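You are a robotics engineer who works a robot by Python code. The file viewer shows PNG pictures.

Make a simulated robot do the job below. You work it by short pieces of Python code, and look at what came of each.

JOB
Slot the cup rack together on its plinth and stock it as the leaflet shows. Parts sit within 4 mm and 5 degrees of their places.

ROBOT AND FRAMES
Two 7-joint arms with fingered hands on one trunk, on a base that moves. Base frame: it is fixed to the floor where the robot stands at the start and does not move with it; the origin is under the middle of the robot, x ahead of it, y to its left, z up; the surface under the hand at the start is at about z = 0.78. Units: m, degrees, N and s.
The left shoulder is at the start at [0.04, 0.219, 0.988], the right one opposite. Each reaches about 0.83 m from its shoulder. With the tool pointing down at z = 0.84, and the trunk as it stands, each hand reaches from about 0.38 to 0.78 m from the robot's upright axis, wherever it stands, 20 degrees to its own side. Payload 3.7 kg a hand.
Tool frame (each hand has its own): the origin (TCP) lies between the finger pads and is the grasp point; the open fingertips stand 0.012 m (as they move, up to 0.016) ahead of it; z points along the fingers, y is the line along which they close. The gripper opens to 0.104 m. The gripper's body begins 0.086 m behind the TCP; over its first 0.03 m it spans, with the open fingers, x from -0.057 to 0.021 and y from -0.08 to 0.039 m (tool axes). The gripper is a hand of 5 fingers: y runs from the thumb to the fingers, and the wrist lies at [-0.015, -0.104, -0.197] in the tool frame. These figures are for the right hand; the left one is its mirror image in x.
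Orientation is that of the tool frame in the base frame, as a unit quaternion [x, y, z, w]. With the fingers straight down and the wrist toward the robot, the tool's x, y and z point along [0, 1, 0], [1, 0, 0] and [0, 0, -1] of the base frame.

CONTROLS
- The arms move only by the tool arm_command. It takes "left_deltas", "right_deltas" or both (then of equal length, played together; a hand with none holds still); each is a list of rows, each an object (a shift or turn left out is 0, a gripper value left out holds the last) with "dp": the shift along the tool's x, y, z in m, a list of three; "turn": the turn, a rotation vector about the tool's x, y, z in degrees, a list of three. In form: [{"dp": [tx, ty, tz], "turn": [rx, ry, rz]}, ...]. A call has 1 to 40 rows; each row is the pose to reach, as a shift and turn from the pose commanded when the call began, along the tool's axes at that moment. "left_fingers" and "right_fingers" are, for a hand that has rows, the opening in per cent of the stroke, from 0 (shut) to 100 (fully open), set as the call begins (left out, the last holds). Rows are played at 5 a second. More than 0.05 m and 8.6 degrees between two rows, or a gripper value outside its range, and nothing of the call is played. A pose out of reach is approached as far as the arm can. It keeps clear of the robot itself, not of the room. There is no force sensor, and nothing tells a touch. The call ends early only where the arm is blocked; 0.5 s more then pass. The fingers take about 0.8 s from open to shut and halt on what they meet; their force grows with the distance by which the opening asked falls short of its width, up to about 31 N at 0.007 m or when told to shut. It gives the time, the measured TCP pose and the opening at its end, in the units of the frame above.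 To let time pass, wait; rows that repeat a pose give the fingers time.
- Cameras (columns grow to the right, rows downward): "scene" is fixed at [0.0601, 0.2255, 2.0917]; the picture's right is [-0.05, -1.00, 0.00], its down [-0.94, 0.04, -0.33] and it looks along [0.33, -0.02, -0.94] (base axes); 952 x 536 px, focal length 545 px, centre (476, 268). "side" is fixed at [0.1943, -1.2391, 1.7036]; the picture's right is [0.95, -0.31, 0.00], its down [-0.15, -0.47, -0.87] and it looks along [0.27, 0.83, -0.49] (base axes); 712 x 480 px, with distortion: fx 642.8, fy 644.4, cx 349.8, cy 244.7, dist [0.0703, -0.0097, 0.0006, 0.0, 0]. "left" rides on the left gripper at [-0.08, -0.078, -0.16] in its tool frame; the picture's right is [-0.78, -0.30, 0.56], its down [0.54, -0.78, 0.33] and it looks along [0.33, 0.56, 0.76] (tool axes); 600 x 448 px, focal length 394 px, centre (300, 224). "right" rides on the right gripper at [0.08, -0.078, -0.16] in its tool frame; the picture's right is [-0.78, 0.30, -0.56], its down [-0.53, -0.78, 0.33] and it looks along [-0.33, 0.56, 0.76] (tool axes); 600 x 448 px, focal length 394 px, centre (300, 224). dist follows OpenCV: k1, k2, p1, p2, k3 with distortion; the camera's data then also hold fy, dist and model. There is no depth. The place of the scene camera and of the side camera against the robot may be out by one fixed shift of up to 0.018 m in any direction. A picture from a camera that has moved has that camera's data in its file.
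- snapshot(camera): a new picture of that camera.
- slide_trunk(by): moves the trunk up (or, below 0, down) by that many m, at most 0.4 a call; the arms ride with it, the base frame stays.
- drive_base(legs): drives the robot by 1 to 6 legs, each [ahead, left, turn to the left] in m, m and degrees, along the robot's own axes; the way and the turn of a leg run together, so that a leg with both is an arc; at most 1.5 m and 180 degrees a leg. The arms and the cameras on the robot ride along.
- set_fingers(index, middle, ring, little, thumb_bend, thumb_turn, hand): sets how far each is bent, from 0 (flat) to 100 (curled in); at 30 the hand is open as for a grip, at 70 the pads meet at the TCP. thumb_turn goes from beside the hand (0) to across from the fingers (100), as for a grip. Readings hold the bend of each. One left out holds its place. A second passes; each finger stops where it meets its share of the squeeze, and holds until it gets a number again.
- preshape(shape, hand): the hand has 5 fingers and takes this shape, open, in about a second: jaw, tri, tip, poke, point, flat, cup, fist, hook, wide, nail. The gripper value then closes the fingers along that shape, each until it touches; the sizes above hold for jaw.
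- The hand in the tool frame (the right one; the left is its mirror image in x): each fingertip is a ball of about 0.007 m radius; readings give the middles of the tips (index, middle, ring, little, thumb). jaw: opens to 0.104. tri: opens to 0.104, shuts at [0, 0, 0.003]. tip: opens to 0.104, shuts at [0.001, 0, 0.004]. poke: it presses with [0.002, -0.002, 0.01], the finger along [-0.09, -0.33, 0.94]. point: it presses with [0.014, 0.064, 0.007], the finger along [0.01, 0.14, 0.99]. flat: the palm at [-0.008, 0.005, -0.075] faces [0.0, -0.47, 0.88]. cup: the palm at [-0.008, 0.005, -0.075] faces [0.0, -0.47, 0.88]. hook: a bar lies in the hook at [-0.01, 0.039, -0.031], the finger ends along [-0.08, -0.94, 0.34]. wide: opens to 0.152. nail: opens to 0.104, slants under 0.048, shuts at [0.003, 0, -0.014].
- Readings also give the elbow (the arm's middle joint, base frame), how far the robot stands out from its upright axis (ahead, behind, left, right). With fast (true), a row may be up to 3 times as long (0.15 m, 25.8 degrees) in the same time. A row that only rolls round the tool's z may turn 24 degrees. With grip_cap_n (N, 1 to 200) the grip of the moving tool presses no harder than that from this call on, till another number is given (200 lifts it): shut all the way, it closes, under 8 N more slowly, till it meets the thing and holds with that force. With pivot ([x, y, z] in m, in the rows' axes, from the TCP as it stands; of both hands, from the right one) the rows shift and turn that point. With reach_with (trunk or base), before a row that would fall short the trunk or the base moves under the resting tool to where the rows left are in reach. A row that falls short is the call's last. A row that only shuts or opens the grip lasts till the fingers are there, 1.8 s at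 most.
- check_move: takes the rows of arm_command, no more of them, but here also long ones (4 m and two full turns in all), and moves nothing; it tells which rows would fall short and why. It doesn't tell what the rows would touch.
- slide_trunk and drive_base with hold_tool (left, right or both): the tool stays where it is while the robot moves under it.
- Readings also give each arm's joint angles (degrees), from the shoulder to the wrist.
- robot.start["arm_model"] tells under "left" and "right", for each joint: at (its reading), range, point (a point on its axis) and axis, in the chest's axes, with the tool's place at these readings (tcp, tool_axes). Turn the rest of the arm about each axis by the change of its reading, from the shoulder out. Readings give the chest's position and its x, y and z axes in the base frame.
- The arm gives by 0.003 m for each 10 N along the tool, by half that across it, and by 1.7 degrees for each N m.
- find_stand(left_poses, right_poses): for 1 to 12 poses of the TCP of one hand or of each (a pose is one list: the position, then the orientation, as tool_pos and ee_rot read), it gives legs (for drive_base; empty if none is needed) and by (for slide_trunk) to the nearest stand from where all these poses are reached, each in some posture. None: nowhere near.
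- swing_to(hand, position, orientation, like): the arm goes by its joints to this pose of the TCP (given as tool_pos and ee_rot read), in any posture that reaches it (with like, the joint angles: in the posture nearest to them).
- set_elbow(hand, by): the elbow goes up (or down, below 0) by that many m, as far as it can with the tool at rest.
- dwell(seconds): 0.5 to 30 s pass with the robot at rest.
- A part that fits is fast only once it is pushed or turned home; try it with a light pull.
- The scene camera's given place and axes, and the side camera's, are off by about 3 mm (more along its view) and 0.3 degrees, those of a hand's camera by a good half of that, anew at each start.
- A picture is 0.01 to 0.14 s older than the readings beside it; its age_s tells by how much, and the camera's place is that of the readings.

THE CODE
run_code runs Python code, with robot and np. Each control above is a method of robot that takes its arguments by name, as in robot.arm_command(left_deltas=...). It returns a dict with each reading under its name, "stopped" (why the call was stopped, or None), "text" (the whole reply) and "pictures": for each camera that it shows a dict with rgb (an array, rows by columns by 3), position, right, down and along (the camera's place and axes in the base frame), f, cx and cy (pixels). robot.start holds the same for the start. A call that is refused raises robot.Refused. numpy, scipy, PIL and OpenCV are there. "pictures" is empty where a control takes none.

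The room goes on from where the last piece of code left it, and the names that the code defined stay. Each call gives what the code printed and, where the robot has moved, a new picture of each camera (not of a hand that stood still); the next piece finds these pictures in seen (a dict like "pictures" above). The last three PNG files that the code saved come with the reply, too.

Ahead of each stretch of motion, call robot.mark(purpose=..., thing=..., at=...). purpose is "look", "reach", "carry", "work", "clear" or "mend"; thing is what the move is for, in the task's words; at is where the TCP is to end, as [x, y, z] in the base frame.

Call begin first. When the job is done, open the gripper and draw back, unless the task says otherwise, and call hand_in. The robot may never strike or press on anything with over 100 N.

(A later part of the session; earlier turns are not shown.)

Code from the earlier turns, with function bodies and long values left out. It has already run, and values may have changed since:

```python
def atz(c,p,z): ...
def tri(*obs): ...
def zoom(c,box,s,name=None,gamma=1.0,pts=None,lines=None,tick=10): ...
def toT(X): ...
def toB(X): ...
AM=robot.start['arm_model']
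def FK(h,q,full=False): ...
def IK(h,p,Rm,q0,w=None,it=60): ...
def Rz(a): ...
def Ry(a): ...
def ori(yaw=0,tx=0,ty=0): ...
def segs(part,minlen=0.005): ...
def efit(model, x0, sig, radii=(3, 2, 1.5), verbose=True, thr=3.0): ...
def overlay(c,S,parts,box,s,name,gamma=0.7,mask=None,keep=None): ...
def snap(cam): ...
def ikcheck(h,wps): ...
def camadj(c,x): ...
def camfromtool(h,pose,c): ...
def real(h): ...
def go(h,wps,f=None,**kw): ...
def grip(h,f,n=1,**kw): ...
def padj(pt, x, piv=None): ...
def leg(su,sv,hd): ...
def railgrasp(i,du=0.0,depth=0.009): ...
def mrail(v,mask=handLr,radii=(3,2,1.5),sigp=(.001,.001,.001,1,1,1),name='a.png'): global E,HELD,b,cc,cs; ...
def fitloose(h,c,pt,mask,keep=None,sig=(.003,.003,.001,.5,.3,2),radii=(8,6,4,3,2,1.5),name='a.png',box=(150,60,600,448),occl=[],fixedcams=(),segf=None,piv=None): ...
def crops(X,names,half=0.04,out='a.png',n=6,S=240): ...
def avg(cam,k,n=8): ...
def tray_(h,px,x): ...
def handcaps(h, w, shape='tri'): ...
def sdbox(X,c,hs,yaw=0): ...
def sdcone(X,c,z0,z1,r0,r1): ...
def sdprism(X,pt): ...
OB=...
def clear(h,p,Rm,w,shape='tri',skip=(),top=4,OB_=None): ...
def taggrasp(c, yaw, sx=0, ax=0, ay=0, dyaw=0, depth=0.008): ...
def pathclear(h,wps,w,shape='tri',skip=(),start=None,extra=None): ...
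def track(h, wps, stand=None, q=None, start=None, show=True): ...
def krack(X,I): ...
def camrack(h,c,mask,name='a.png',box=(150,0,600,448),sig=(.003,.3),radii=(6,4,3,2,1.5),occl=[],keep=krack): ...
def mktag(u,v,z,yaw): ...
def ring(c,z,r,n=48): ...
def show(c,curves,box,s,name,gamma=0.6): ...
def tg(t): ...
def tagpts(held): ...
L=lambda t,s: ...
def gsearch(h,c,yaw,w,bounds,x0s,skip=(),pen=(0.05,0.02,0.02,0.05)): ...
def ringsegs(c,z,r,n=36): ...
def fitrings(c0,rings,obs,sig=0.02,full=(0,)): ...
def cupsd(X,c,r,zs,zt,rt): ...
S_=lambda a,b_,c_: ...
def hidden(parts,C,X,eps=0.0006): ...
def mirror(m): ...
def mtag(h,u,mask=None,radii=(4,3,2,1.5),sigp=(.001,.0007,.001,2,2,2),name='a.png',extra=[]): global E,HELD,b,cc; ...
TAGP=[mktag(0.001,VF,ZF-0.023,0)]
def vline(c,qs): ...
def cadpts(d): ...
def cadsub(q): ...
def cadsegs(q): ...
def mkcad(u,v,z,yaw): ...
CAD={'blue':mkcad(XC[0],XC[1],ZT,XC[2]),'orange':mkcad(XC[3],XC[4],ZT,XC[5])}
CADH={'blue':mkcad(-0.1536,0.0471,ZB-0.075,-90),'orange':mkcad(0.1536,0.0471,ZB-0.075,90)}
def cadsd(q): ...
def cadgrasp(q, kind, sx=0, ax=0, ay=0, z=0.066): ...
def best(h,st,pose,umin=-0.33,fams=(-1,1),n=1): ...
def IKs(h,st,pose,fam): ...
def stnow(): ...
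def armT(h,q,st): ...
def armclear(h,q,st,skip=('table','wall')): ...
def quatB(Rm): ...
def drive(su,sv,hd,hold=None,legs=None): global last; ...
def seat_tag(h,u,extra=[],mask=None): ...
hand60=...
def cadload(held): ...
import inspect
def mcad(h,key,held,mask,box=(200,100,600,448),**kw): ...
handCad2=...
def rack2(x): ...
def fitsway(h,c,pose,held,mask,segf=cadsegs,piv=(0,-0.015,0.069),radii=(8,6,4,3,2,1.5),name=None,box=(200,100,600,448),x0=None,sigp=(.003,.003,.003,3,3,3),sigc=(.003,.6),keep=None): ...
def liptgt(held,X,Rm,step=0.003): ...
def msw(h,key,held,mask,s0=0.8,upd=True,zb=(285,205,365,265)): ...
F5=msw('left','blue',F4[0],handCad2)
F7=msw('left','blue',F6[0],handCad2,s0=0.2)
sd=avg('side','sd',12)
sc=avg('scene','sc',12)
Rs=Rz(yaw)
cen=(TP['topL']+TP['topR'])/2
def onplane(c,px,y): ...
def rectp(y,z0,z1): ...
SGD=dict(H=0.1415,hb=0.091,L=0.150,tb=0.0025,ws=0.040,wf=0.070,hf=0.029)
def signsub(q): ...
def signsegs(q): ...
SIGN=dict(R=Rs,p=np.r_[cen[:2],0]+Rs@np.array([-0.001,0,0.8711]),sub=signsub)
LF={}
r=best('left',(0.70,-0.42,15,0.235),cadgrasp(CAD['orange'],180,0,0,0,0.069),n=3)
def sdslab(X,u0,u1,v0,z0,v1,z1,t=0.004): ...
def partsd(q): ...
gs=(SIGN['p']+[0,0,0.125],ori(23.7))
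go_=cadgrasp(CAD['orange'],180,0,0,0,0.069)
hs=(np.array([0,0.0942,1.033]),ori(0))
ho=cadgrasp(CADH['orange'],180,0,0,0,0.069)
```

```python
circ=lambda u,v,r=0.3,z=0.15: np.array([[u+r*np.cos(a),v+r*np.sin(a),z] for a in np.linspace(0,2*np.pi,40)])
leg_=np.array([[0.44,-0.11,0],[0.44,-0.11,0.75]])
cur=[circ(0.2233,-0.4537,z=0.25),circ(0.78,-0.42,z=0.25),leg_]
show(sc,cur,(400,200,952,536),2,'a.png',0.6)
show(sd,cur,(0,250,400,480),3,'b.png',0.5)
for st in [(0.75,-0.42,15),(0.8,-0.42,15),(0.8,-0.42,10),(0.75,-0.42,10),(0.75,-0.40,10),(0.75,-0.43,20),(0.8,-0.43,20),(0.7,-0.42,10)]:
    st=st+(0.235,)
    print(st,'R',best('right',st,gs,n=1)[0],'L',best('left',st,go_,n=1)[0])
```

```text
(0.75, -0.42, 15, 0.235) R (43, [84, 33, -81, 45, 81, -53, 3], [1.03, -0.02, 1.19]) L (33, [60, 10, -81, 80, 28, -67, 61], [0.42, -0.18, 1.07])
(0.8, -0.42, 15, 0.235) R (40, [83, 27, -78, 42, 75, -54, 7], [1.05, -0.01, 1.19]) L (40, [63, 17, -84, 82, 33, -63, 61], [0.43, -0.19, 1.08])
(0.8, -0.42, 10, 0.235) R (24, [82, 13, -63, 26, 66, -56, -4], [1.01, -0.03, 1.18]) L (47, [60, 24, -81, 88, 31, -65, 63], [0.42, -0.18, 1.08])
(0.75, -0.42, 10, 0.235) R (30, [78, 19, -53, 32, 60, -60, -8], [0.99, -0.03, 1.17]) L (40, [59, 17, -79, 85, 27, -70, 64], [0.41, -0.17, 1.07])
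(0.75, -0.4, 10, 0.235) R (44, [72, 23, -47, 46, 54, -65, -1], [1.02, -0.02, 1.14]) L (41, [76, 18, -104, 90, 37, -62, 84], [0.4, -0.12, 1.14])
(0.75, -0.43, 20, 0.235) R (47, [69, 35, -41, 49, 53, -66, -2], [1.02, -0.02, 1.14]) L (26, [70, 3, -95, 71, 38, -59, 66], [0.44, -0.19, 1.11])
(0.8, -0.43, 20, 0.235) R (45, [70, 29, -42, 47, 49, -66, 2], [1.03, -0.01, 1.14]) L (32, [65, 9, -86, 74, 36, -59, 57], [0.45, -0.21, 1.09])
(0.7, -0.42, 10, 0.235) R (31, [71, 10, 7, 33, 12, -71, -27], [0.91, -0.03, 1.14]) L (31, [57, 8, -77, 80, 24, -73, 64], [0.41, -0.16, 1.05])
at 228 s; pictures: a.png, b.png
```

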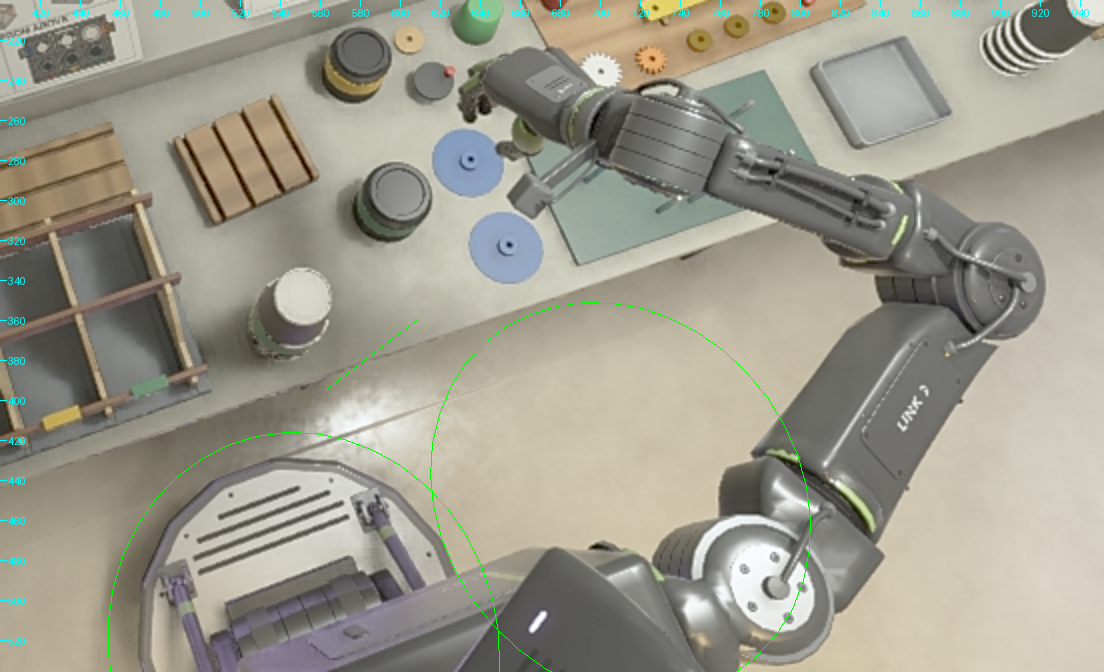

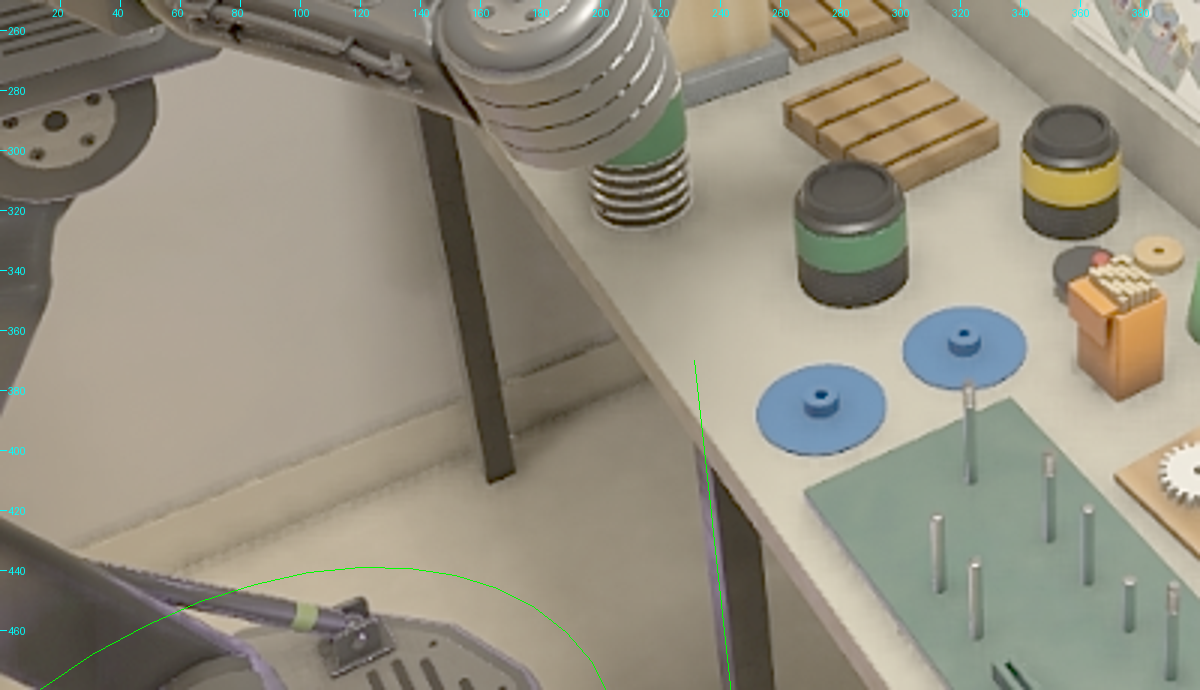

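```python
p_,R_=real('left')
wps=[(p_+[0,0,0.06],R_,0.02,0.02),((-0.10,0.05,1.05),Rz(20)@R_,0.04,0.05),((0.17,0.06,1.06),ori(-17),0.04,0)]
pathclear('left',wps,0.066)
track('left',wps); ikcheck('left',wps)
```

```text
14 rows [(0.2, 'blue', 'r1', 0), (10.7, 'rack', 'i3', 0), (35.0, 'redcup', 't3', 0), (95.0, 'wall', 'wrist', 0), (105.9, 'redlid', 't3', 0), (130.7, 'table', 'i3', 0)]
left q [ 73.  28. -62. 106.  51. -89.  50.] err 0.0 margin 26 elbow [-0.13 -0.14  1.15] min u -0.275 min z 1.127
left 14 every row is in reach
at 228 s; pictures: scene, side
```

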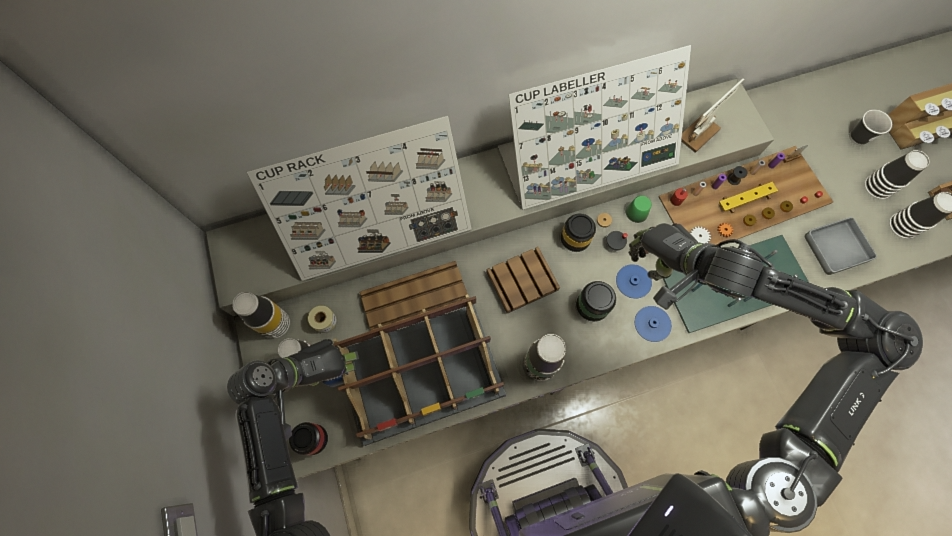

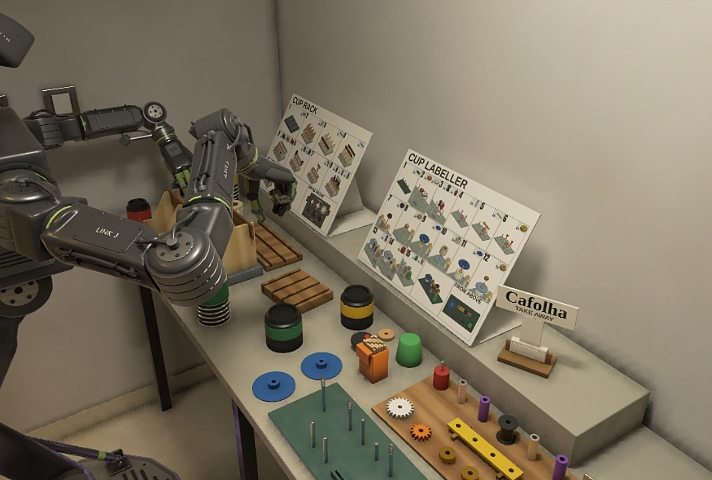

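```python
robot.mark(purpose='clear',thing='blue sugar caddy',at=list(map(float,toB((0.17,0.06,1.06)))))
grip('left',64,1)
F8=msw('left','blue',F7[0],hand60,s0=0.0,upd=False)
```

```text
rows 1
t 228.8 stopped None
left p [-0.1683  0.0498  0.9143] err mm [ 0.5 -1.1  1.1] deg [0.1  0.02 0.11] w 0.0676 bend [44.0, 45.0, 96.0, 97.0, 44.0, 99.0] q [ 50.  59. -47.  67. 108. -80. -98.] elb [-0.26 -0.27  1.12]
n,med [(1167, 0.26)]
sway [-0.61  0.01  0.05  0.01 -0.07] [-0.  -0.3  0.2] tool [-0.1689  0.0502  0.9149] slip [-1.7 -0.  -1.2] [-0.66 -0.71  0.45]
origin [-2.2 -1.2 -0.1] rot [-1.    0.86  0.97] lip [-0.1451  0.0263  0.9102] back at lip [-0.155   0.0468  0.9101] divider [-0.1544 -0.1484]
[[-0.0093, 0.0411, 0.0043], [0.008, 0.0397, 0.0031], [0.0248, -0.0062, -0.0574], [0.0361, -0.0099, -0.0631], [0.0, -0.0406, 0.0033]]
at 229 s; pictures: scene, left, side, a.png, b.png
```

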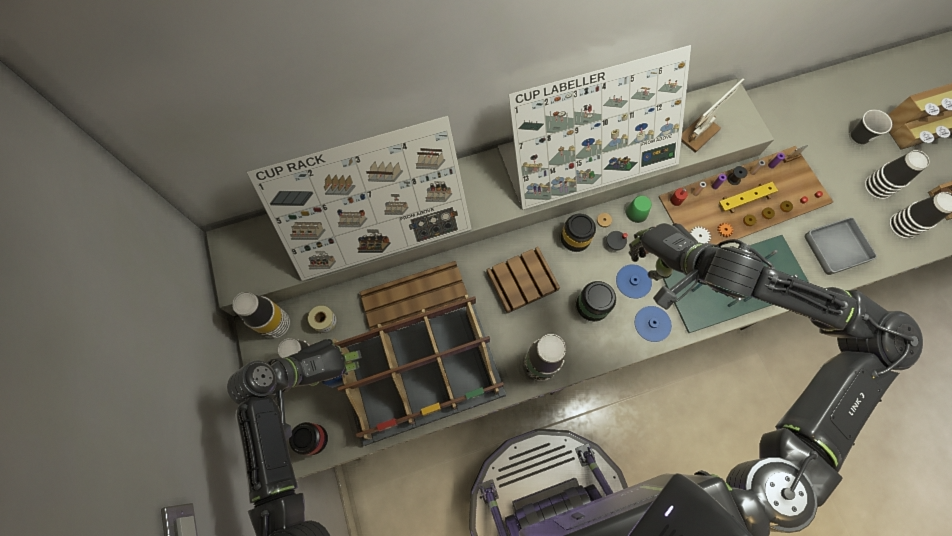

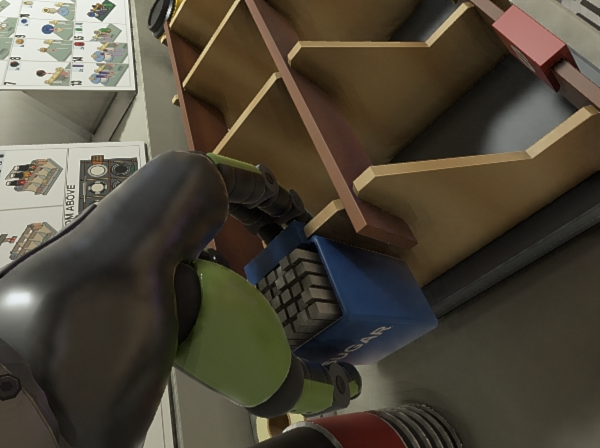

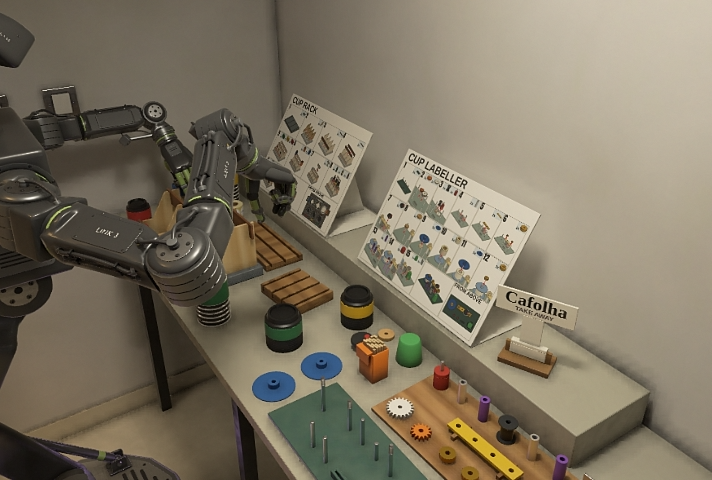

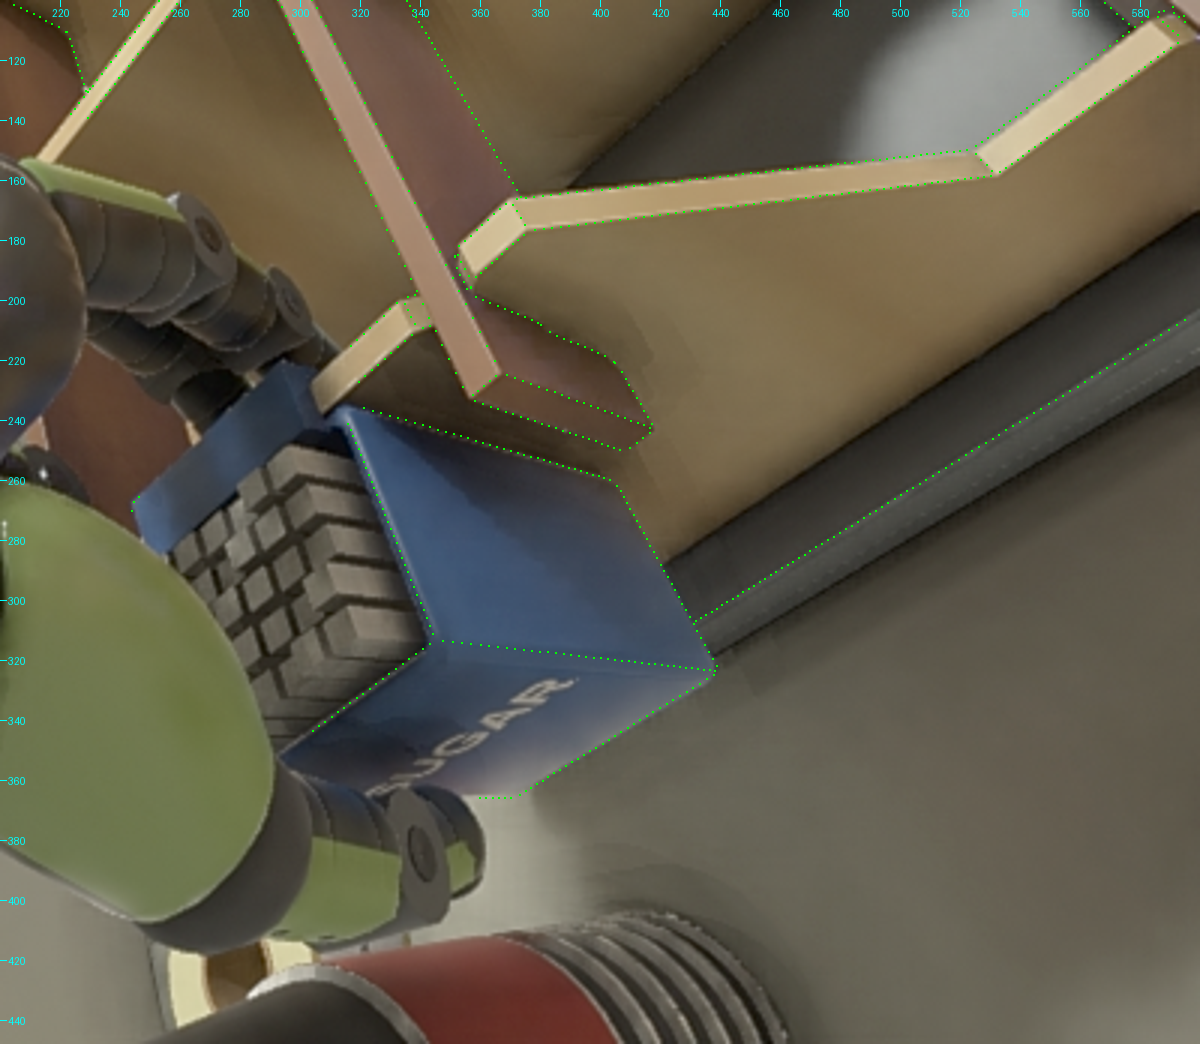

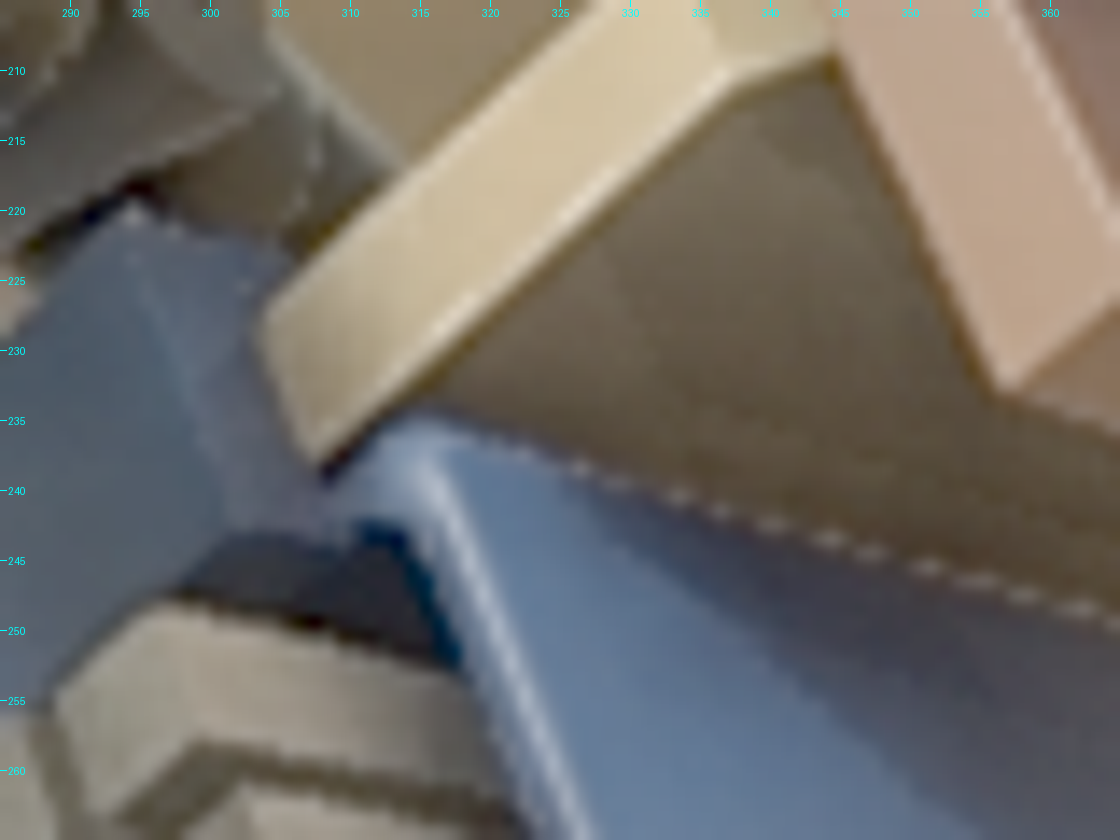

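```python
go('left',wps)
CL1=snap('left'); PL1=real('left')
print(leg(0.77,-0.43,18))
```

```text
rows 14
t 232.7 stopped None
left p [0.1709 0.06   1.0575] err mm [ 0.7 -0.7 -0.9] deg [ 0.04 -0.06  0.28] w 0.0676 bend [44.0, 45.0, 95.0, 96.0, 44.0, 99.0] q [ 73.  29. -62. 107.  51. -89.  50.] elb [-0.13 -0.14  1.15]
[-0.06257057126670432, -0.5459236744100011, 17.949999999999996]
at 233 s; pictures: scene, left, side
```

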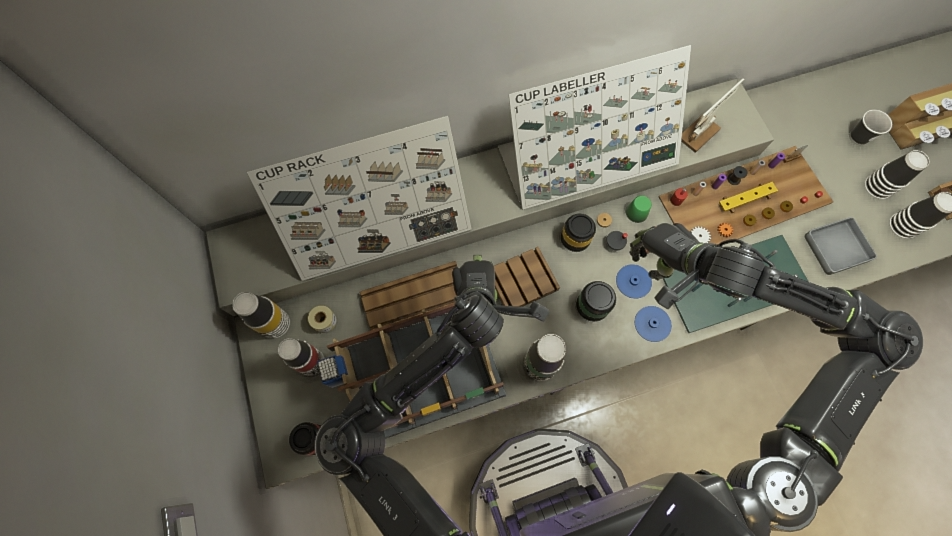

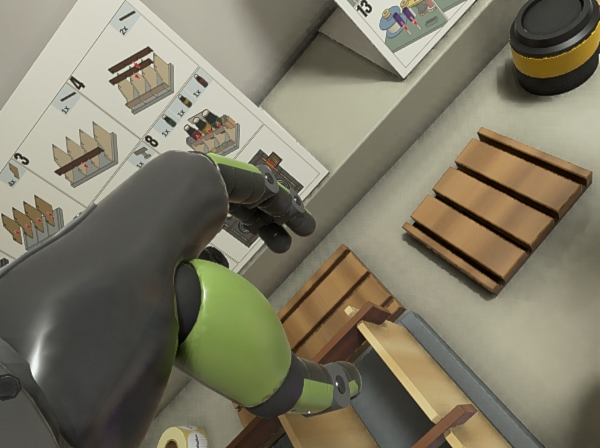

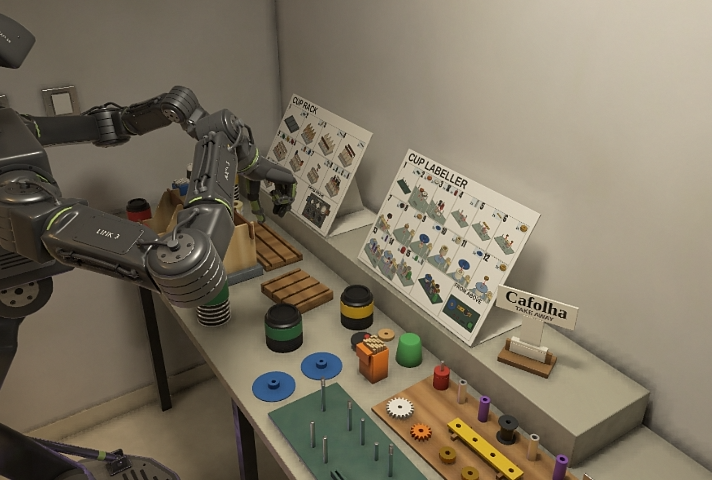

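```python
SD0,SC0=sd,sc
Op,Or=cadgrasp(CAD['orange'],180,0,0,0,0.069)
robot.mark(purpose='reach',thing='orange caddy and sign',at=list(map(float,toB(Op))))
drive(0.77,-0.43,18)
print(real('left'),real('right'))
```

```text
None [ 0.7777 -0.4318 18.05    0.2347]
t 236.4 stopped None
left p [0.5598 0.041  1.0585] err mm [0. 0. 0.] deg [0. 0. 0.] w 0.0676 bend [44.0, 45.0, 95.0, 96.0, 44.0, 99.0] q [ 73.  29. -62. 107.  51. -89.  50.] elb [ 0.34 -0.24  1.15]
right p [0.8678 0.0737 1.1218] err mm [0. 0. 0.] deg [0. 0. 0.] w 0.0246 bend [60.0, 60.0, 95.0, 96.0, 61.0, 100.0] q [ 86.  66. -64. 123.  74. -84.  46.] elb [ 1.19 -0.1   1.22]
(array([0.5595, 0.0402, 1.0601]), array([[-0.9997, -0.0248,  0.0006],
       [-0.0248,  0.9997,  0.0016],
       [-0.0006,  0.0016, -1.    ]])) (array([0.8707, 0.0751, 1.1194]), array([[-0.8801, -0.4748,  0.0004],
       [-0.4748,  0.8801,  0.0031],
       [-0.0019,  0.0025, -1.    ]]))
at 236 s; pictures: scene, right, left, side
```

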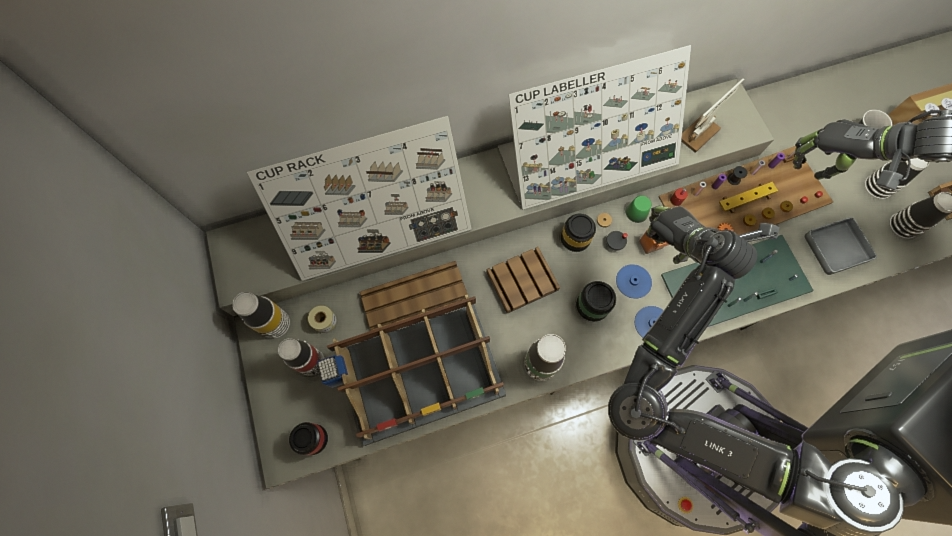

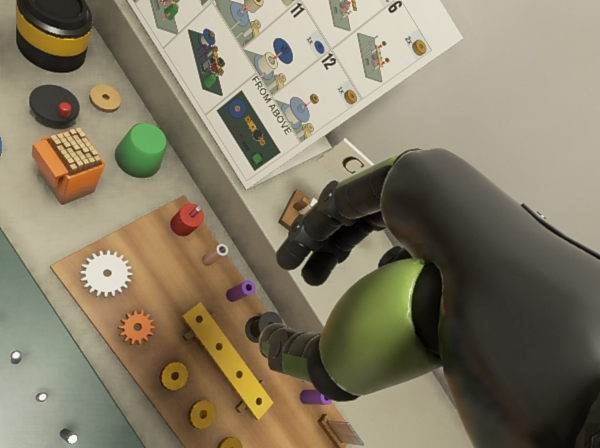

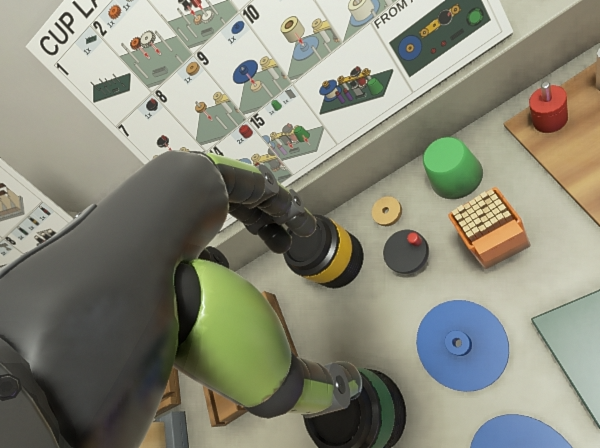

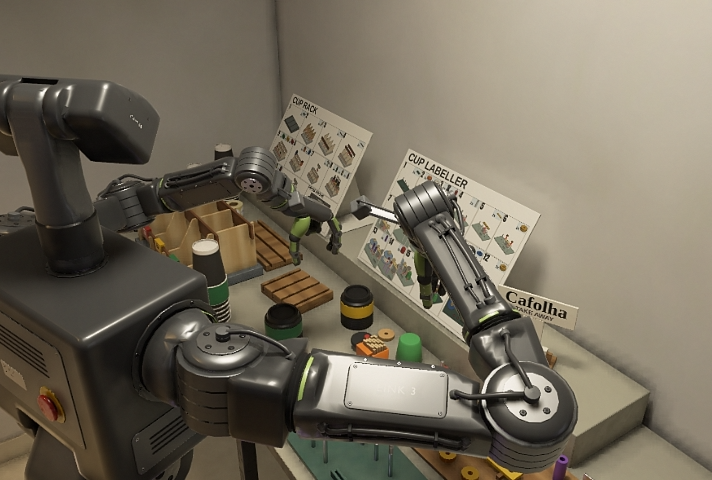

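```python
def hsnap(h,n=5):
    cs=[snap(h) for i in range(n)]; c=dict(cs[0]); c['rgb']=np.mean([k['rgb'] for k in cs],0).round().astype(np.uint8); return camfromtool(h,real(h),c)
cl=hsnap('left'); cr=hsnap('right'); SC1=avg('scene','sc',12); SD1=avg('side','sd',12)
show(cl,list(cadsegs(CAD['orange'])),(435,175,545,280),9,'a.png',0.8)
show(cr,list(cadsegs(CAD['orange'])),(15,110,125,215),9,'b.png',0.8)
show(SD0,list(cadsegs(CAD['orange'])),(345,325,405,390),14,'c.png',0.8)
```

```text
at 236 s; pictures: a.png, b.png, c.png
```

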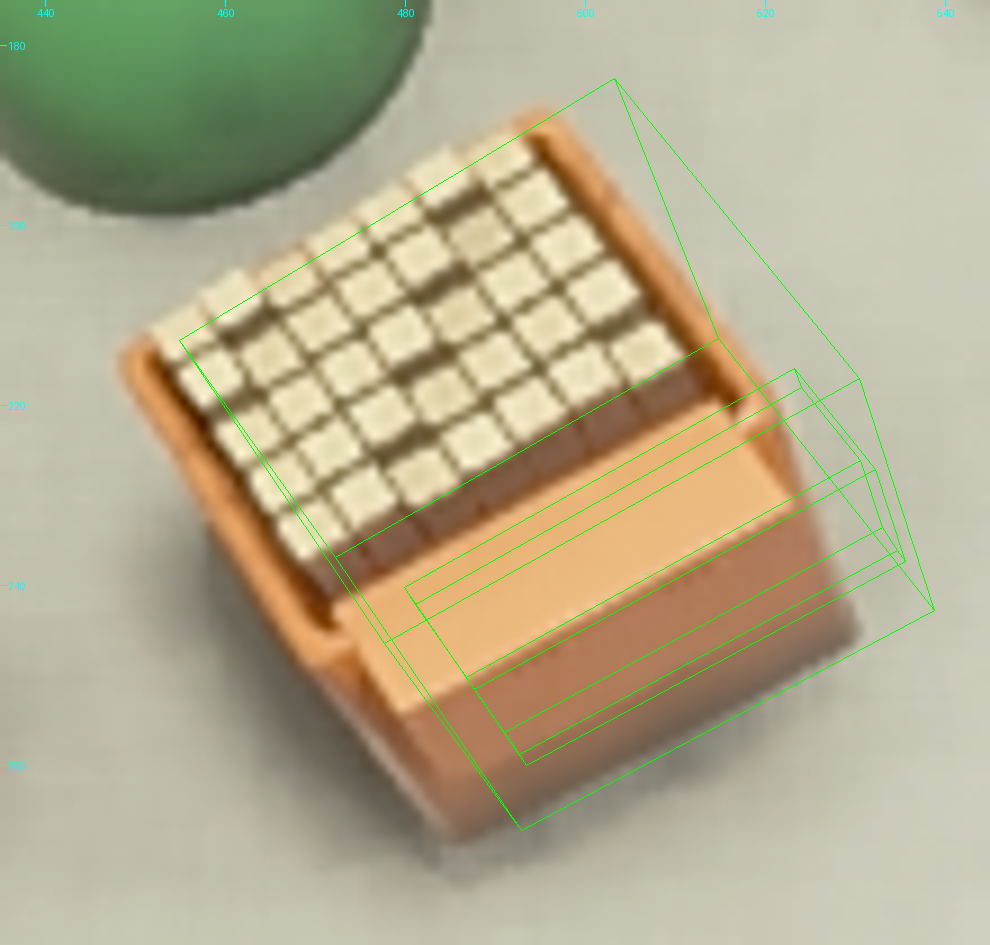

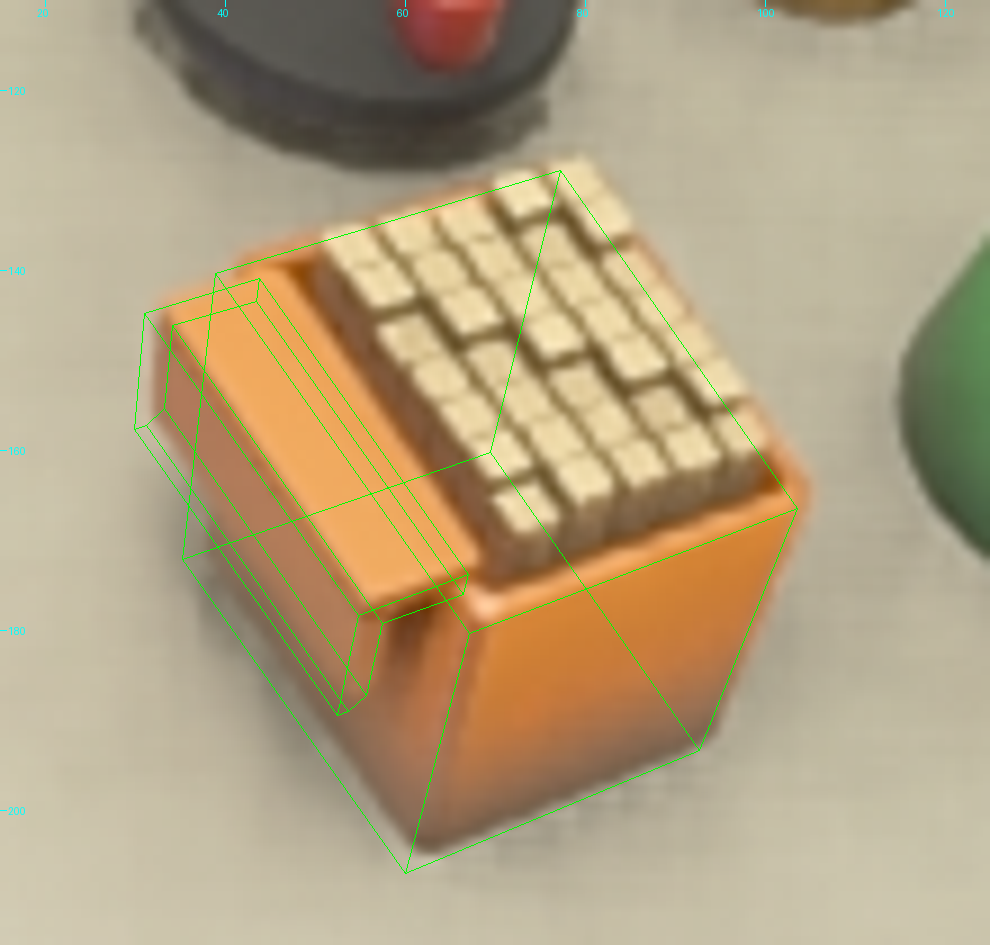

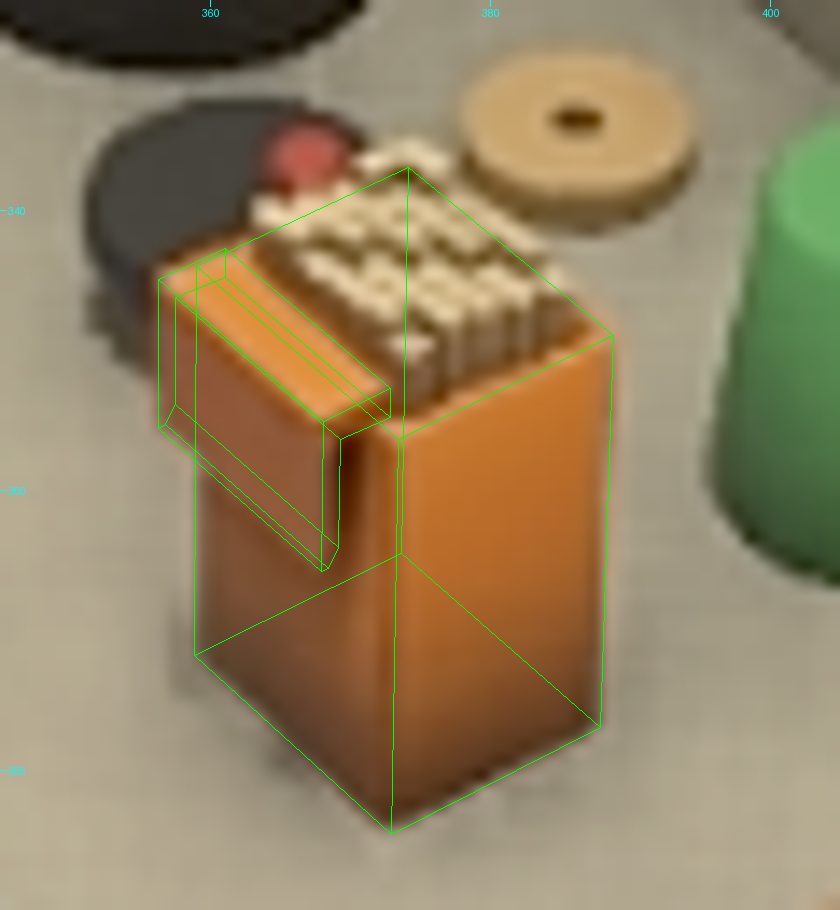

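```python
CD=dict(W=0.049,D=0.040,H=0.0745,r=0.003,hw=0.040,hy=0.0100,hz=0.0798,lz=0.054,gy=0.007,gz=0.075,iy=-0.002)
CAMP=[None]
def cadsub2(q,D=None):
    D=D or CD; W_,D_,H_,r=D['W'],D['D'],D['H'],D['r']; e=0.0002
    pts=[]
    for (cx,cy,a0) in [(W_/2-r,-r,0),(-W_/2+r,-r,90),(-W_/2+r,-D_+r,180),(W_/2-r,-D_+r,270)]:
        for a in (0,45,90): pts.append([cx+(r-e)*np.cos(np.radians(a0+a)),cy+(r-e)*np.sin(np.radians(a0+a))])
    P_=np.array([[0,1,0],[0,0,1],[1,0,0.]])
    body=dict(poly=np.array(pts),t=H_,R=q['R']@P_,p=q['p']+q['R']@[0,0,H_/2])
    hook=dict(poly=np.array([[D['iy'],D['gz']],[D['gy'],D['gz']],[D['gy'],D['lz']+0.0035],[D['hy']-0.0005,D['lz']],[D['hy'],D['lz']],[D['hy'],D['hz']],[D['iy'],D['hz']]]),t=D['hw'],R=q['R'],p=q['p'])
    st=dict(poly=np.array([[-0.037,H_],[-0.004,H_],[-0.004,0.092],[-0.037,0.092]]),t=0.041,R=q['R'],p=q['p'])
    return [body,hook,st]
def cadsegs2(q,D=None,cam=None):
    D=D or CD; W_,D_,H_,r=D['W'],D['D'],D['H'],D['r']; S=[]
    for z in (0,H_):
        S+=[[[-W_/2+r,0,z],[W_/2-r,0,z]],[[-W_/2+r,-D_,z],[W_/2-r,-D_,z]],[[W_/2,-r,z],[W_/2,-D_+r,z]],[[-W_/2,-r,z],[-W_/2,-D_+r,z]]]
    cp=q['R'].T@((CAMP[0] if cam is None else toT(cam['position']))-q['p']); d=np.array([0,-D_/2])-cp[:2]; n=np.array([-d[1],d[0]])/np.linalg.norm(d)
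    cs=np.array([(W_/2-r,-r),(-W_/2+r,-r),(-W_/2+r,-D_+r),(W_/2-r,-D_+r)])
    for s in (1,-1):
        ang=((cs-cp[:2])@(s*n))/((cs-cp[:2])@d); c_=cs[ang.argmax()]; e=c_-cp[:2]; m=np.array([-e[1],e[0]])/np.linalg.norm(e)*s
        x=c_+r*m; S.append([[x[0],x[1],0.003],[x[0],x[1],H_-0.002]])
    S=np.array(S,float)@q['R'].T+q['p']
    return np.concatenate([S,segs(cadsub2(q,D)[1])])
keys=['W','D','H','hw','hy','hz','lz','gy','gz','iy']
def Dof(x): return dict(CD,**{k:CD[k]+x[i] for i,k in enumerate(keys)})
cH=F8[2]; rkH=F8[4]; cI=F5[2]; rkI=F5[4]; bI=F5[1]
def model(x):
    D=Dof(x[:10]); out=[]; kp=lambda X,I:np.ones(len(X),bool)
    # hanging: roll and yaw zero, hook on the divider's top
    Rm=Ry(-0.61+x[10])@CADH['blue']['R']; top=np.array([-0.1544+x[11],0.0465+x[12],0.9313])
    q=dict(R=Rm,p=top-Rm@[0,0,D['gz']]); out.append((cH,cadsegs2(q,D,cH),cadsub2(q,D)+rkH,hand60,kp))
    q=padj(bI,x[13:19],(0,0,0.05)); out.append((cI,cadsegs2(q,D,cI),cadsub2(q,D)+rkI,handCad2,kp))
    q=dict(R=Rz(x[19])@CAD['orange']['R'],p=CAD['orange']['p']+[x[20],x[21],0])
    for cam,o in ((cl,x[22:25]),(cr,x[25:28]),(SD0,x[28:31])):
        cc=camadj(cam,np.r_[o,0,0,0]); out.append((cc,cadsegs2(q,D,cc),cadsub2(q,D),[],kp))
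    return out
x0=np.zeros(31); x0[11]=-0.0006; x0[10]=-0.4
print(np.round(toT(camadj(cl,[0.005,0,0,0,0,0])['position'])-toT(cl['position']),4))
```

```text
[0.005 0.    0.   ]
at 236 s; pictures: none, as the robot has not moved
```

```python
x0[22]=0.0052; x0[23]=0.0015; x0[25]=0.0005; x0[26]=-0.002
sig=[.002]*3+[.001]*7+[.3,.0004,.002]+[.003]*3+[2]*3+[1.5,.002,.002]+[.004,.004,.002]*2+[.001]*3
x,sdv=efit(model,x0,sig,radii=(4,3,2,1.5,1.5))
D=Dof(x[:10]); print({k:round(v*1000,1) for k,v in D.items()}); print(np.round(sdv[:10]*1000,1))
print('hang',x[10],x[11:13]*1000,'I',np.round(x[13:16]*1000,1),x[16:19],'orange',x[19],x[20:22]*1000,'cams',np.round(x[22:31]*1000,1))
M=model(x)
overlay(*M[0][:3],(220,190,460,390),5,'a.png',mask=M[0][3])
overlay(*M[2][:3],(435,175,545,280),8,'b.png')
overlay(*M[3][:3],(15,110,125,215),8,'c.png')
```

```text
n,med [(111, 0.2), (155, 0.17), (113, 0.1), (102, 0.15), (55, 0.1)]
{'W': np.float64(49.8), 'D': np.float64(41.8), 'H': np.float64(76.4), 'r': 3.0, 'hw': np.float64(39.8), 'hy': np.float64(10.1), 'hz': np.float64(79.2), 'lz': np.float64(52.2), 'gy': np.float64(6.8), 'gz': np.float64(74.0), 'iy': np.float64(-3.0)}
[0.2 0.2 0.3 0.2 0.1 0.3 0.5 0.2 0.4 0.2]
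hang 0.5919630561586072 [ 0.1397 -0.8157] I [0.8 0.3 0.6] [ 0.9083 -1.1404  1.1649] orange -0.706931334612176 [-0.7703 -0.0681] cams [ 6.5 -0.9  0.3  0.7 -2.   0.3  0.1  0.2 -0. ]
at 236 s; pictures: a.png, b.png, c.png
```

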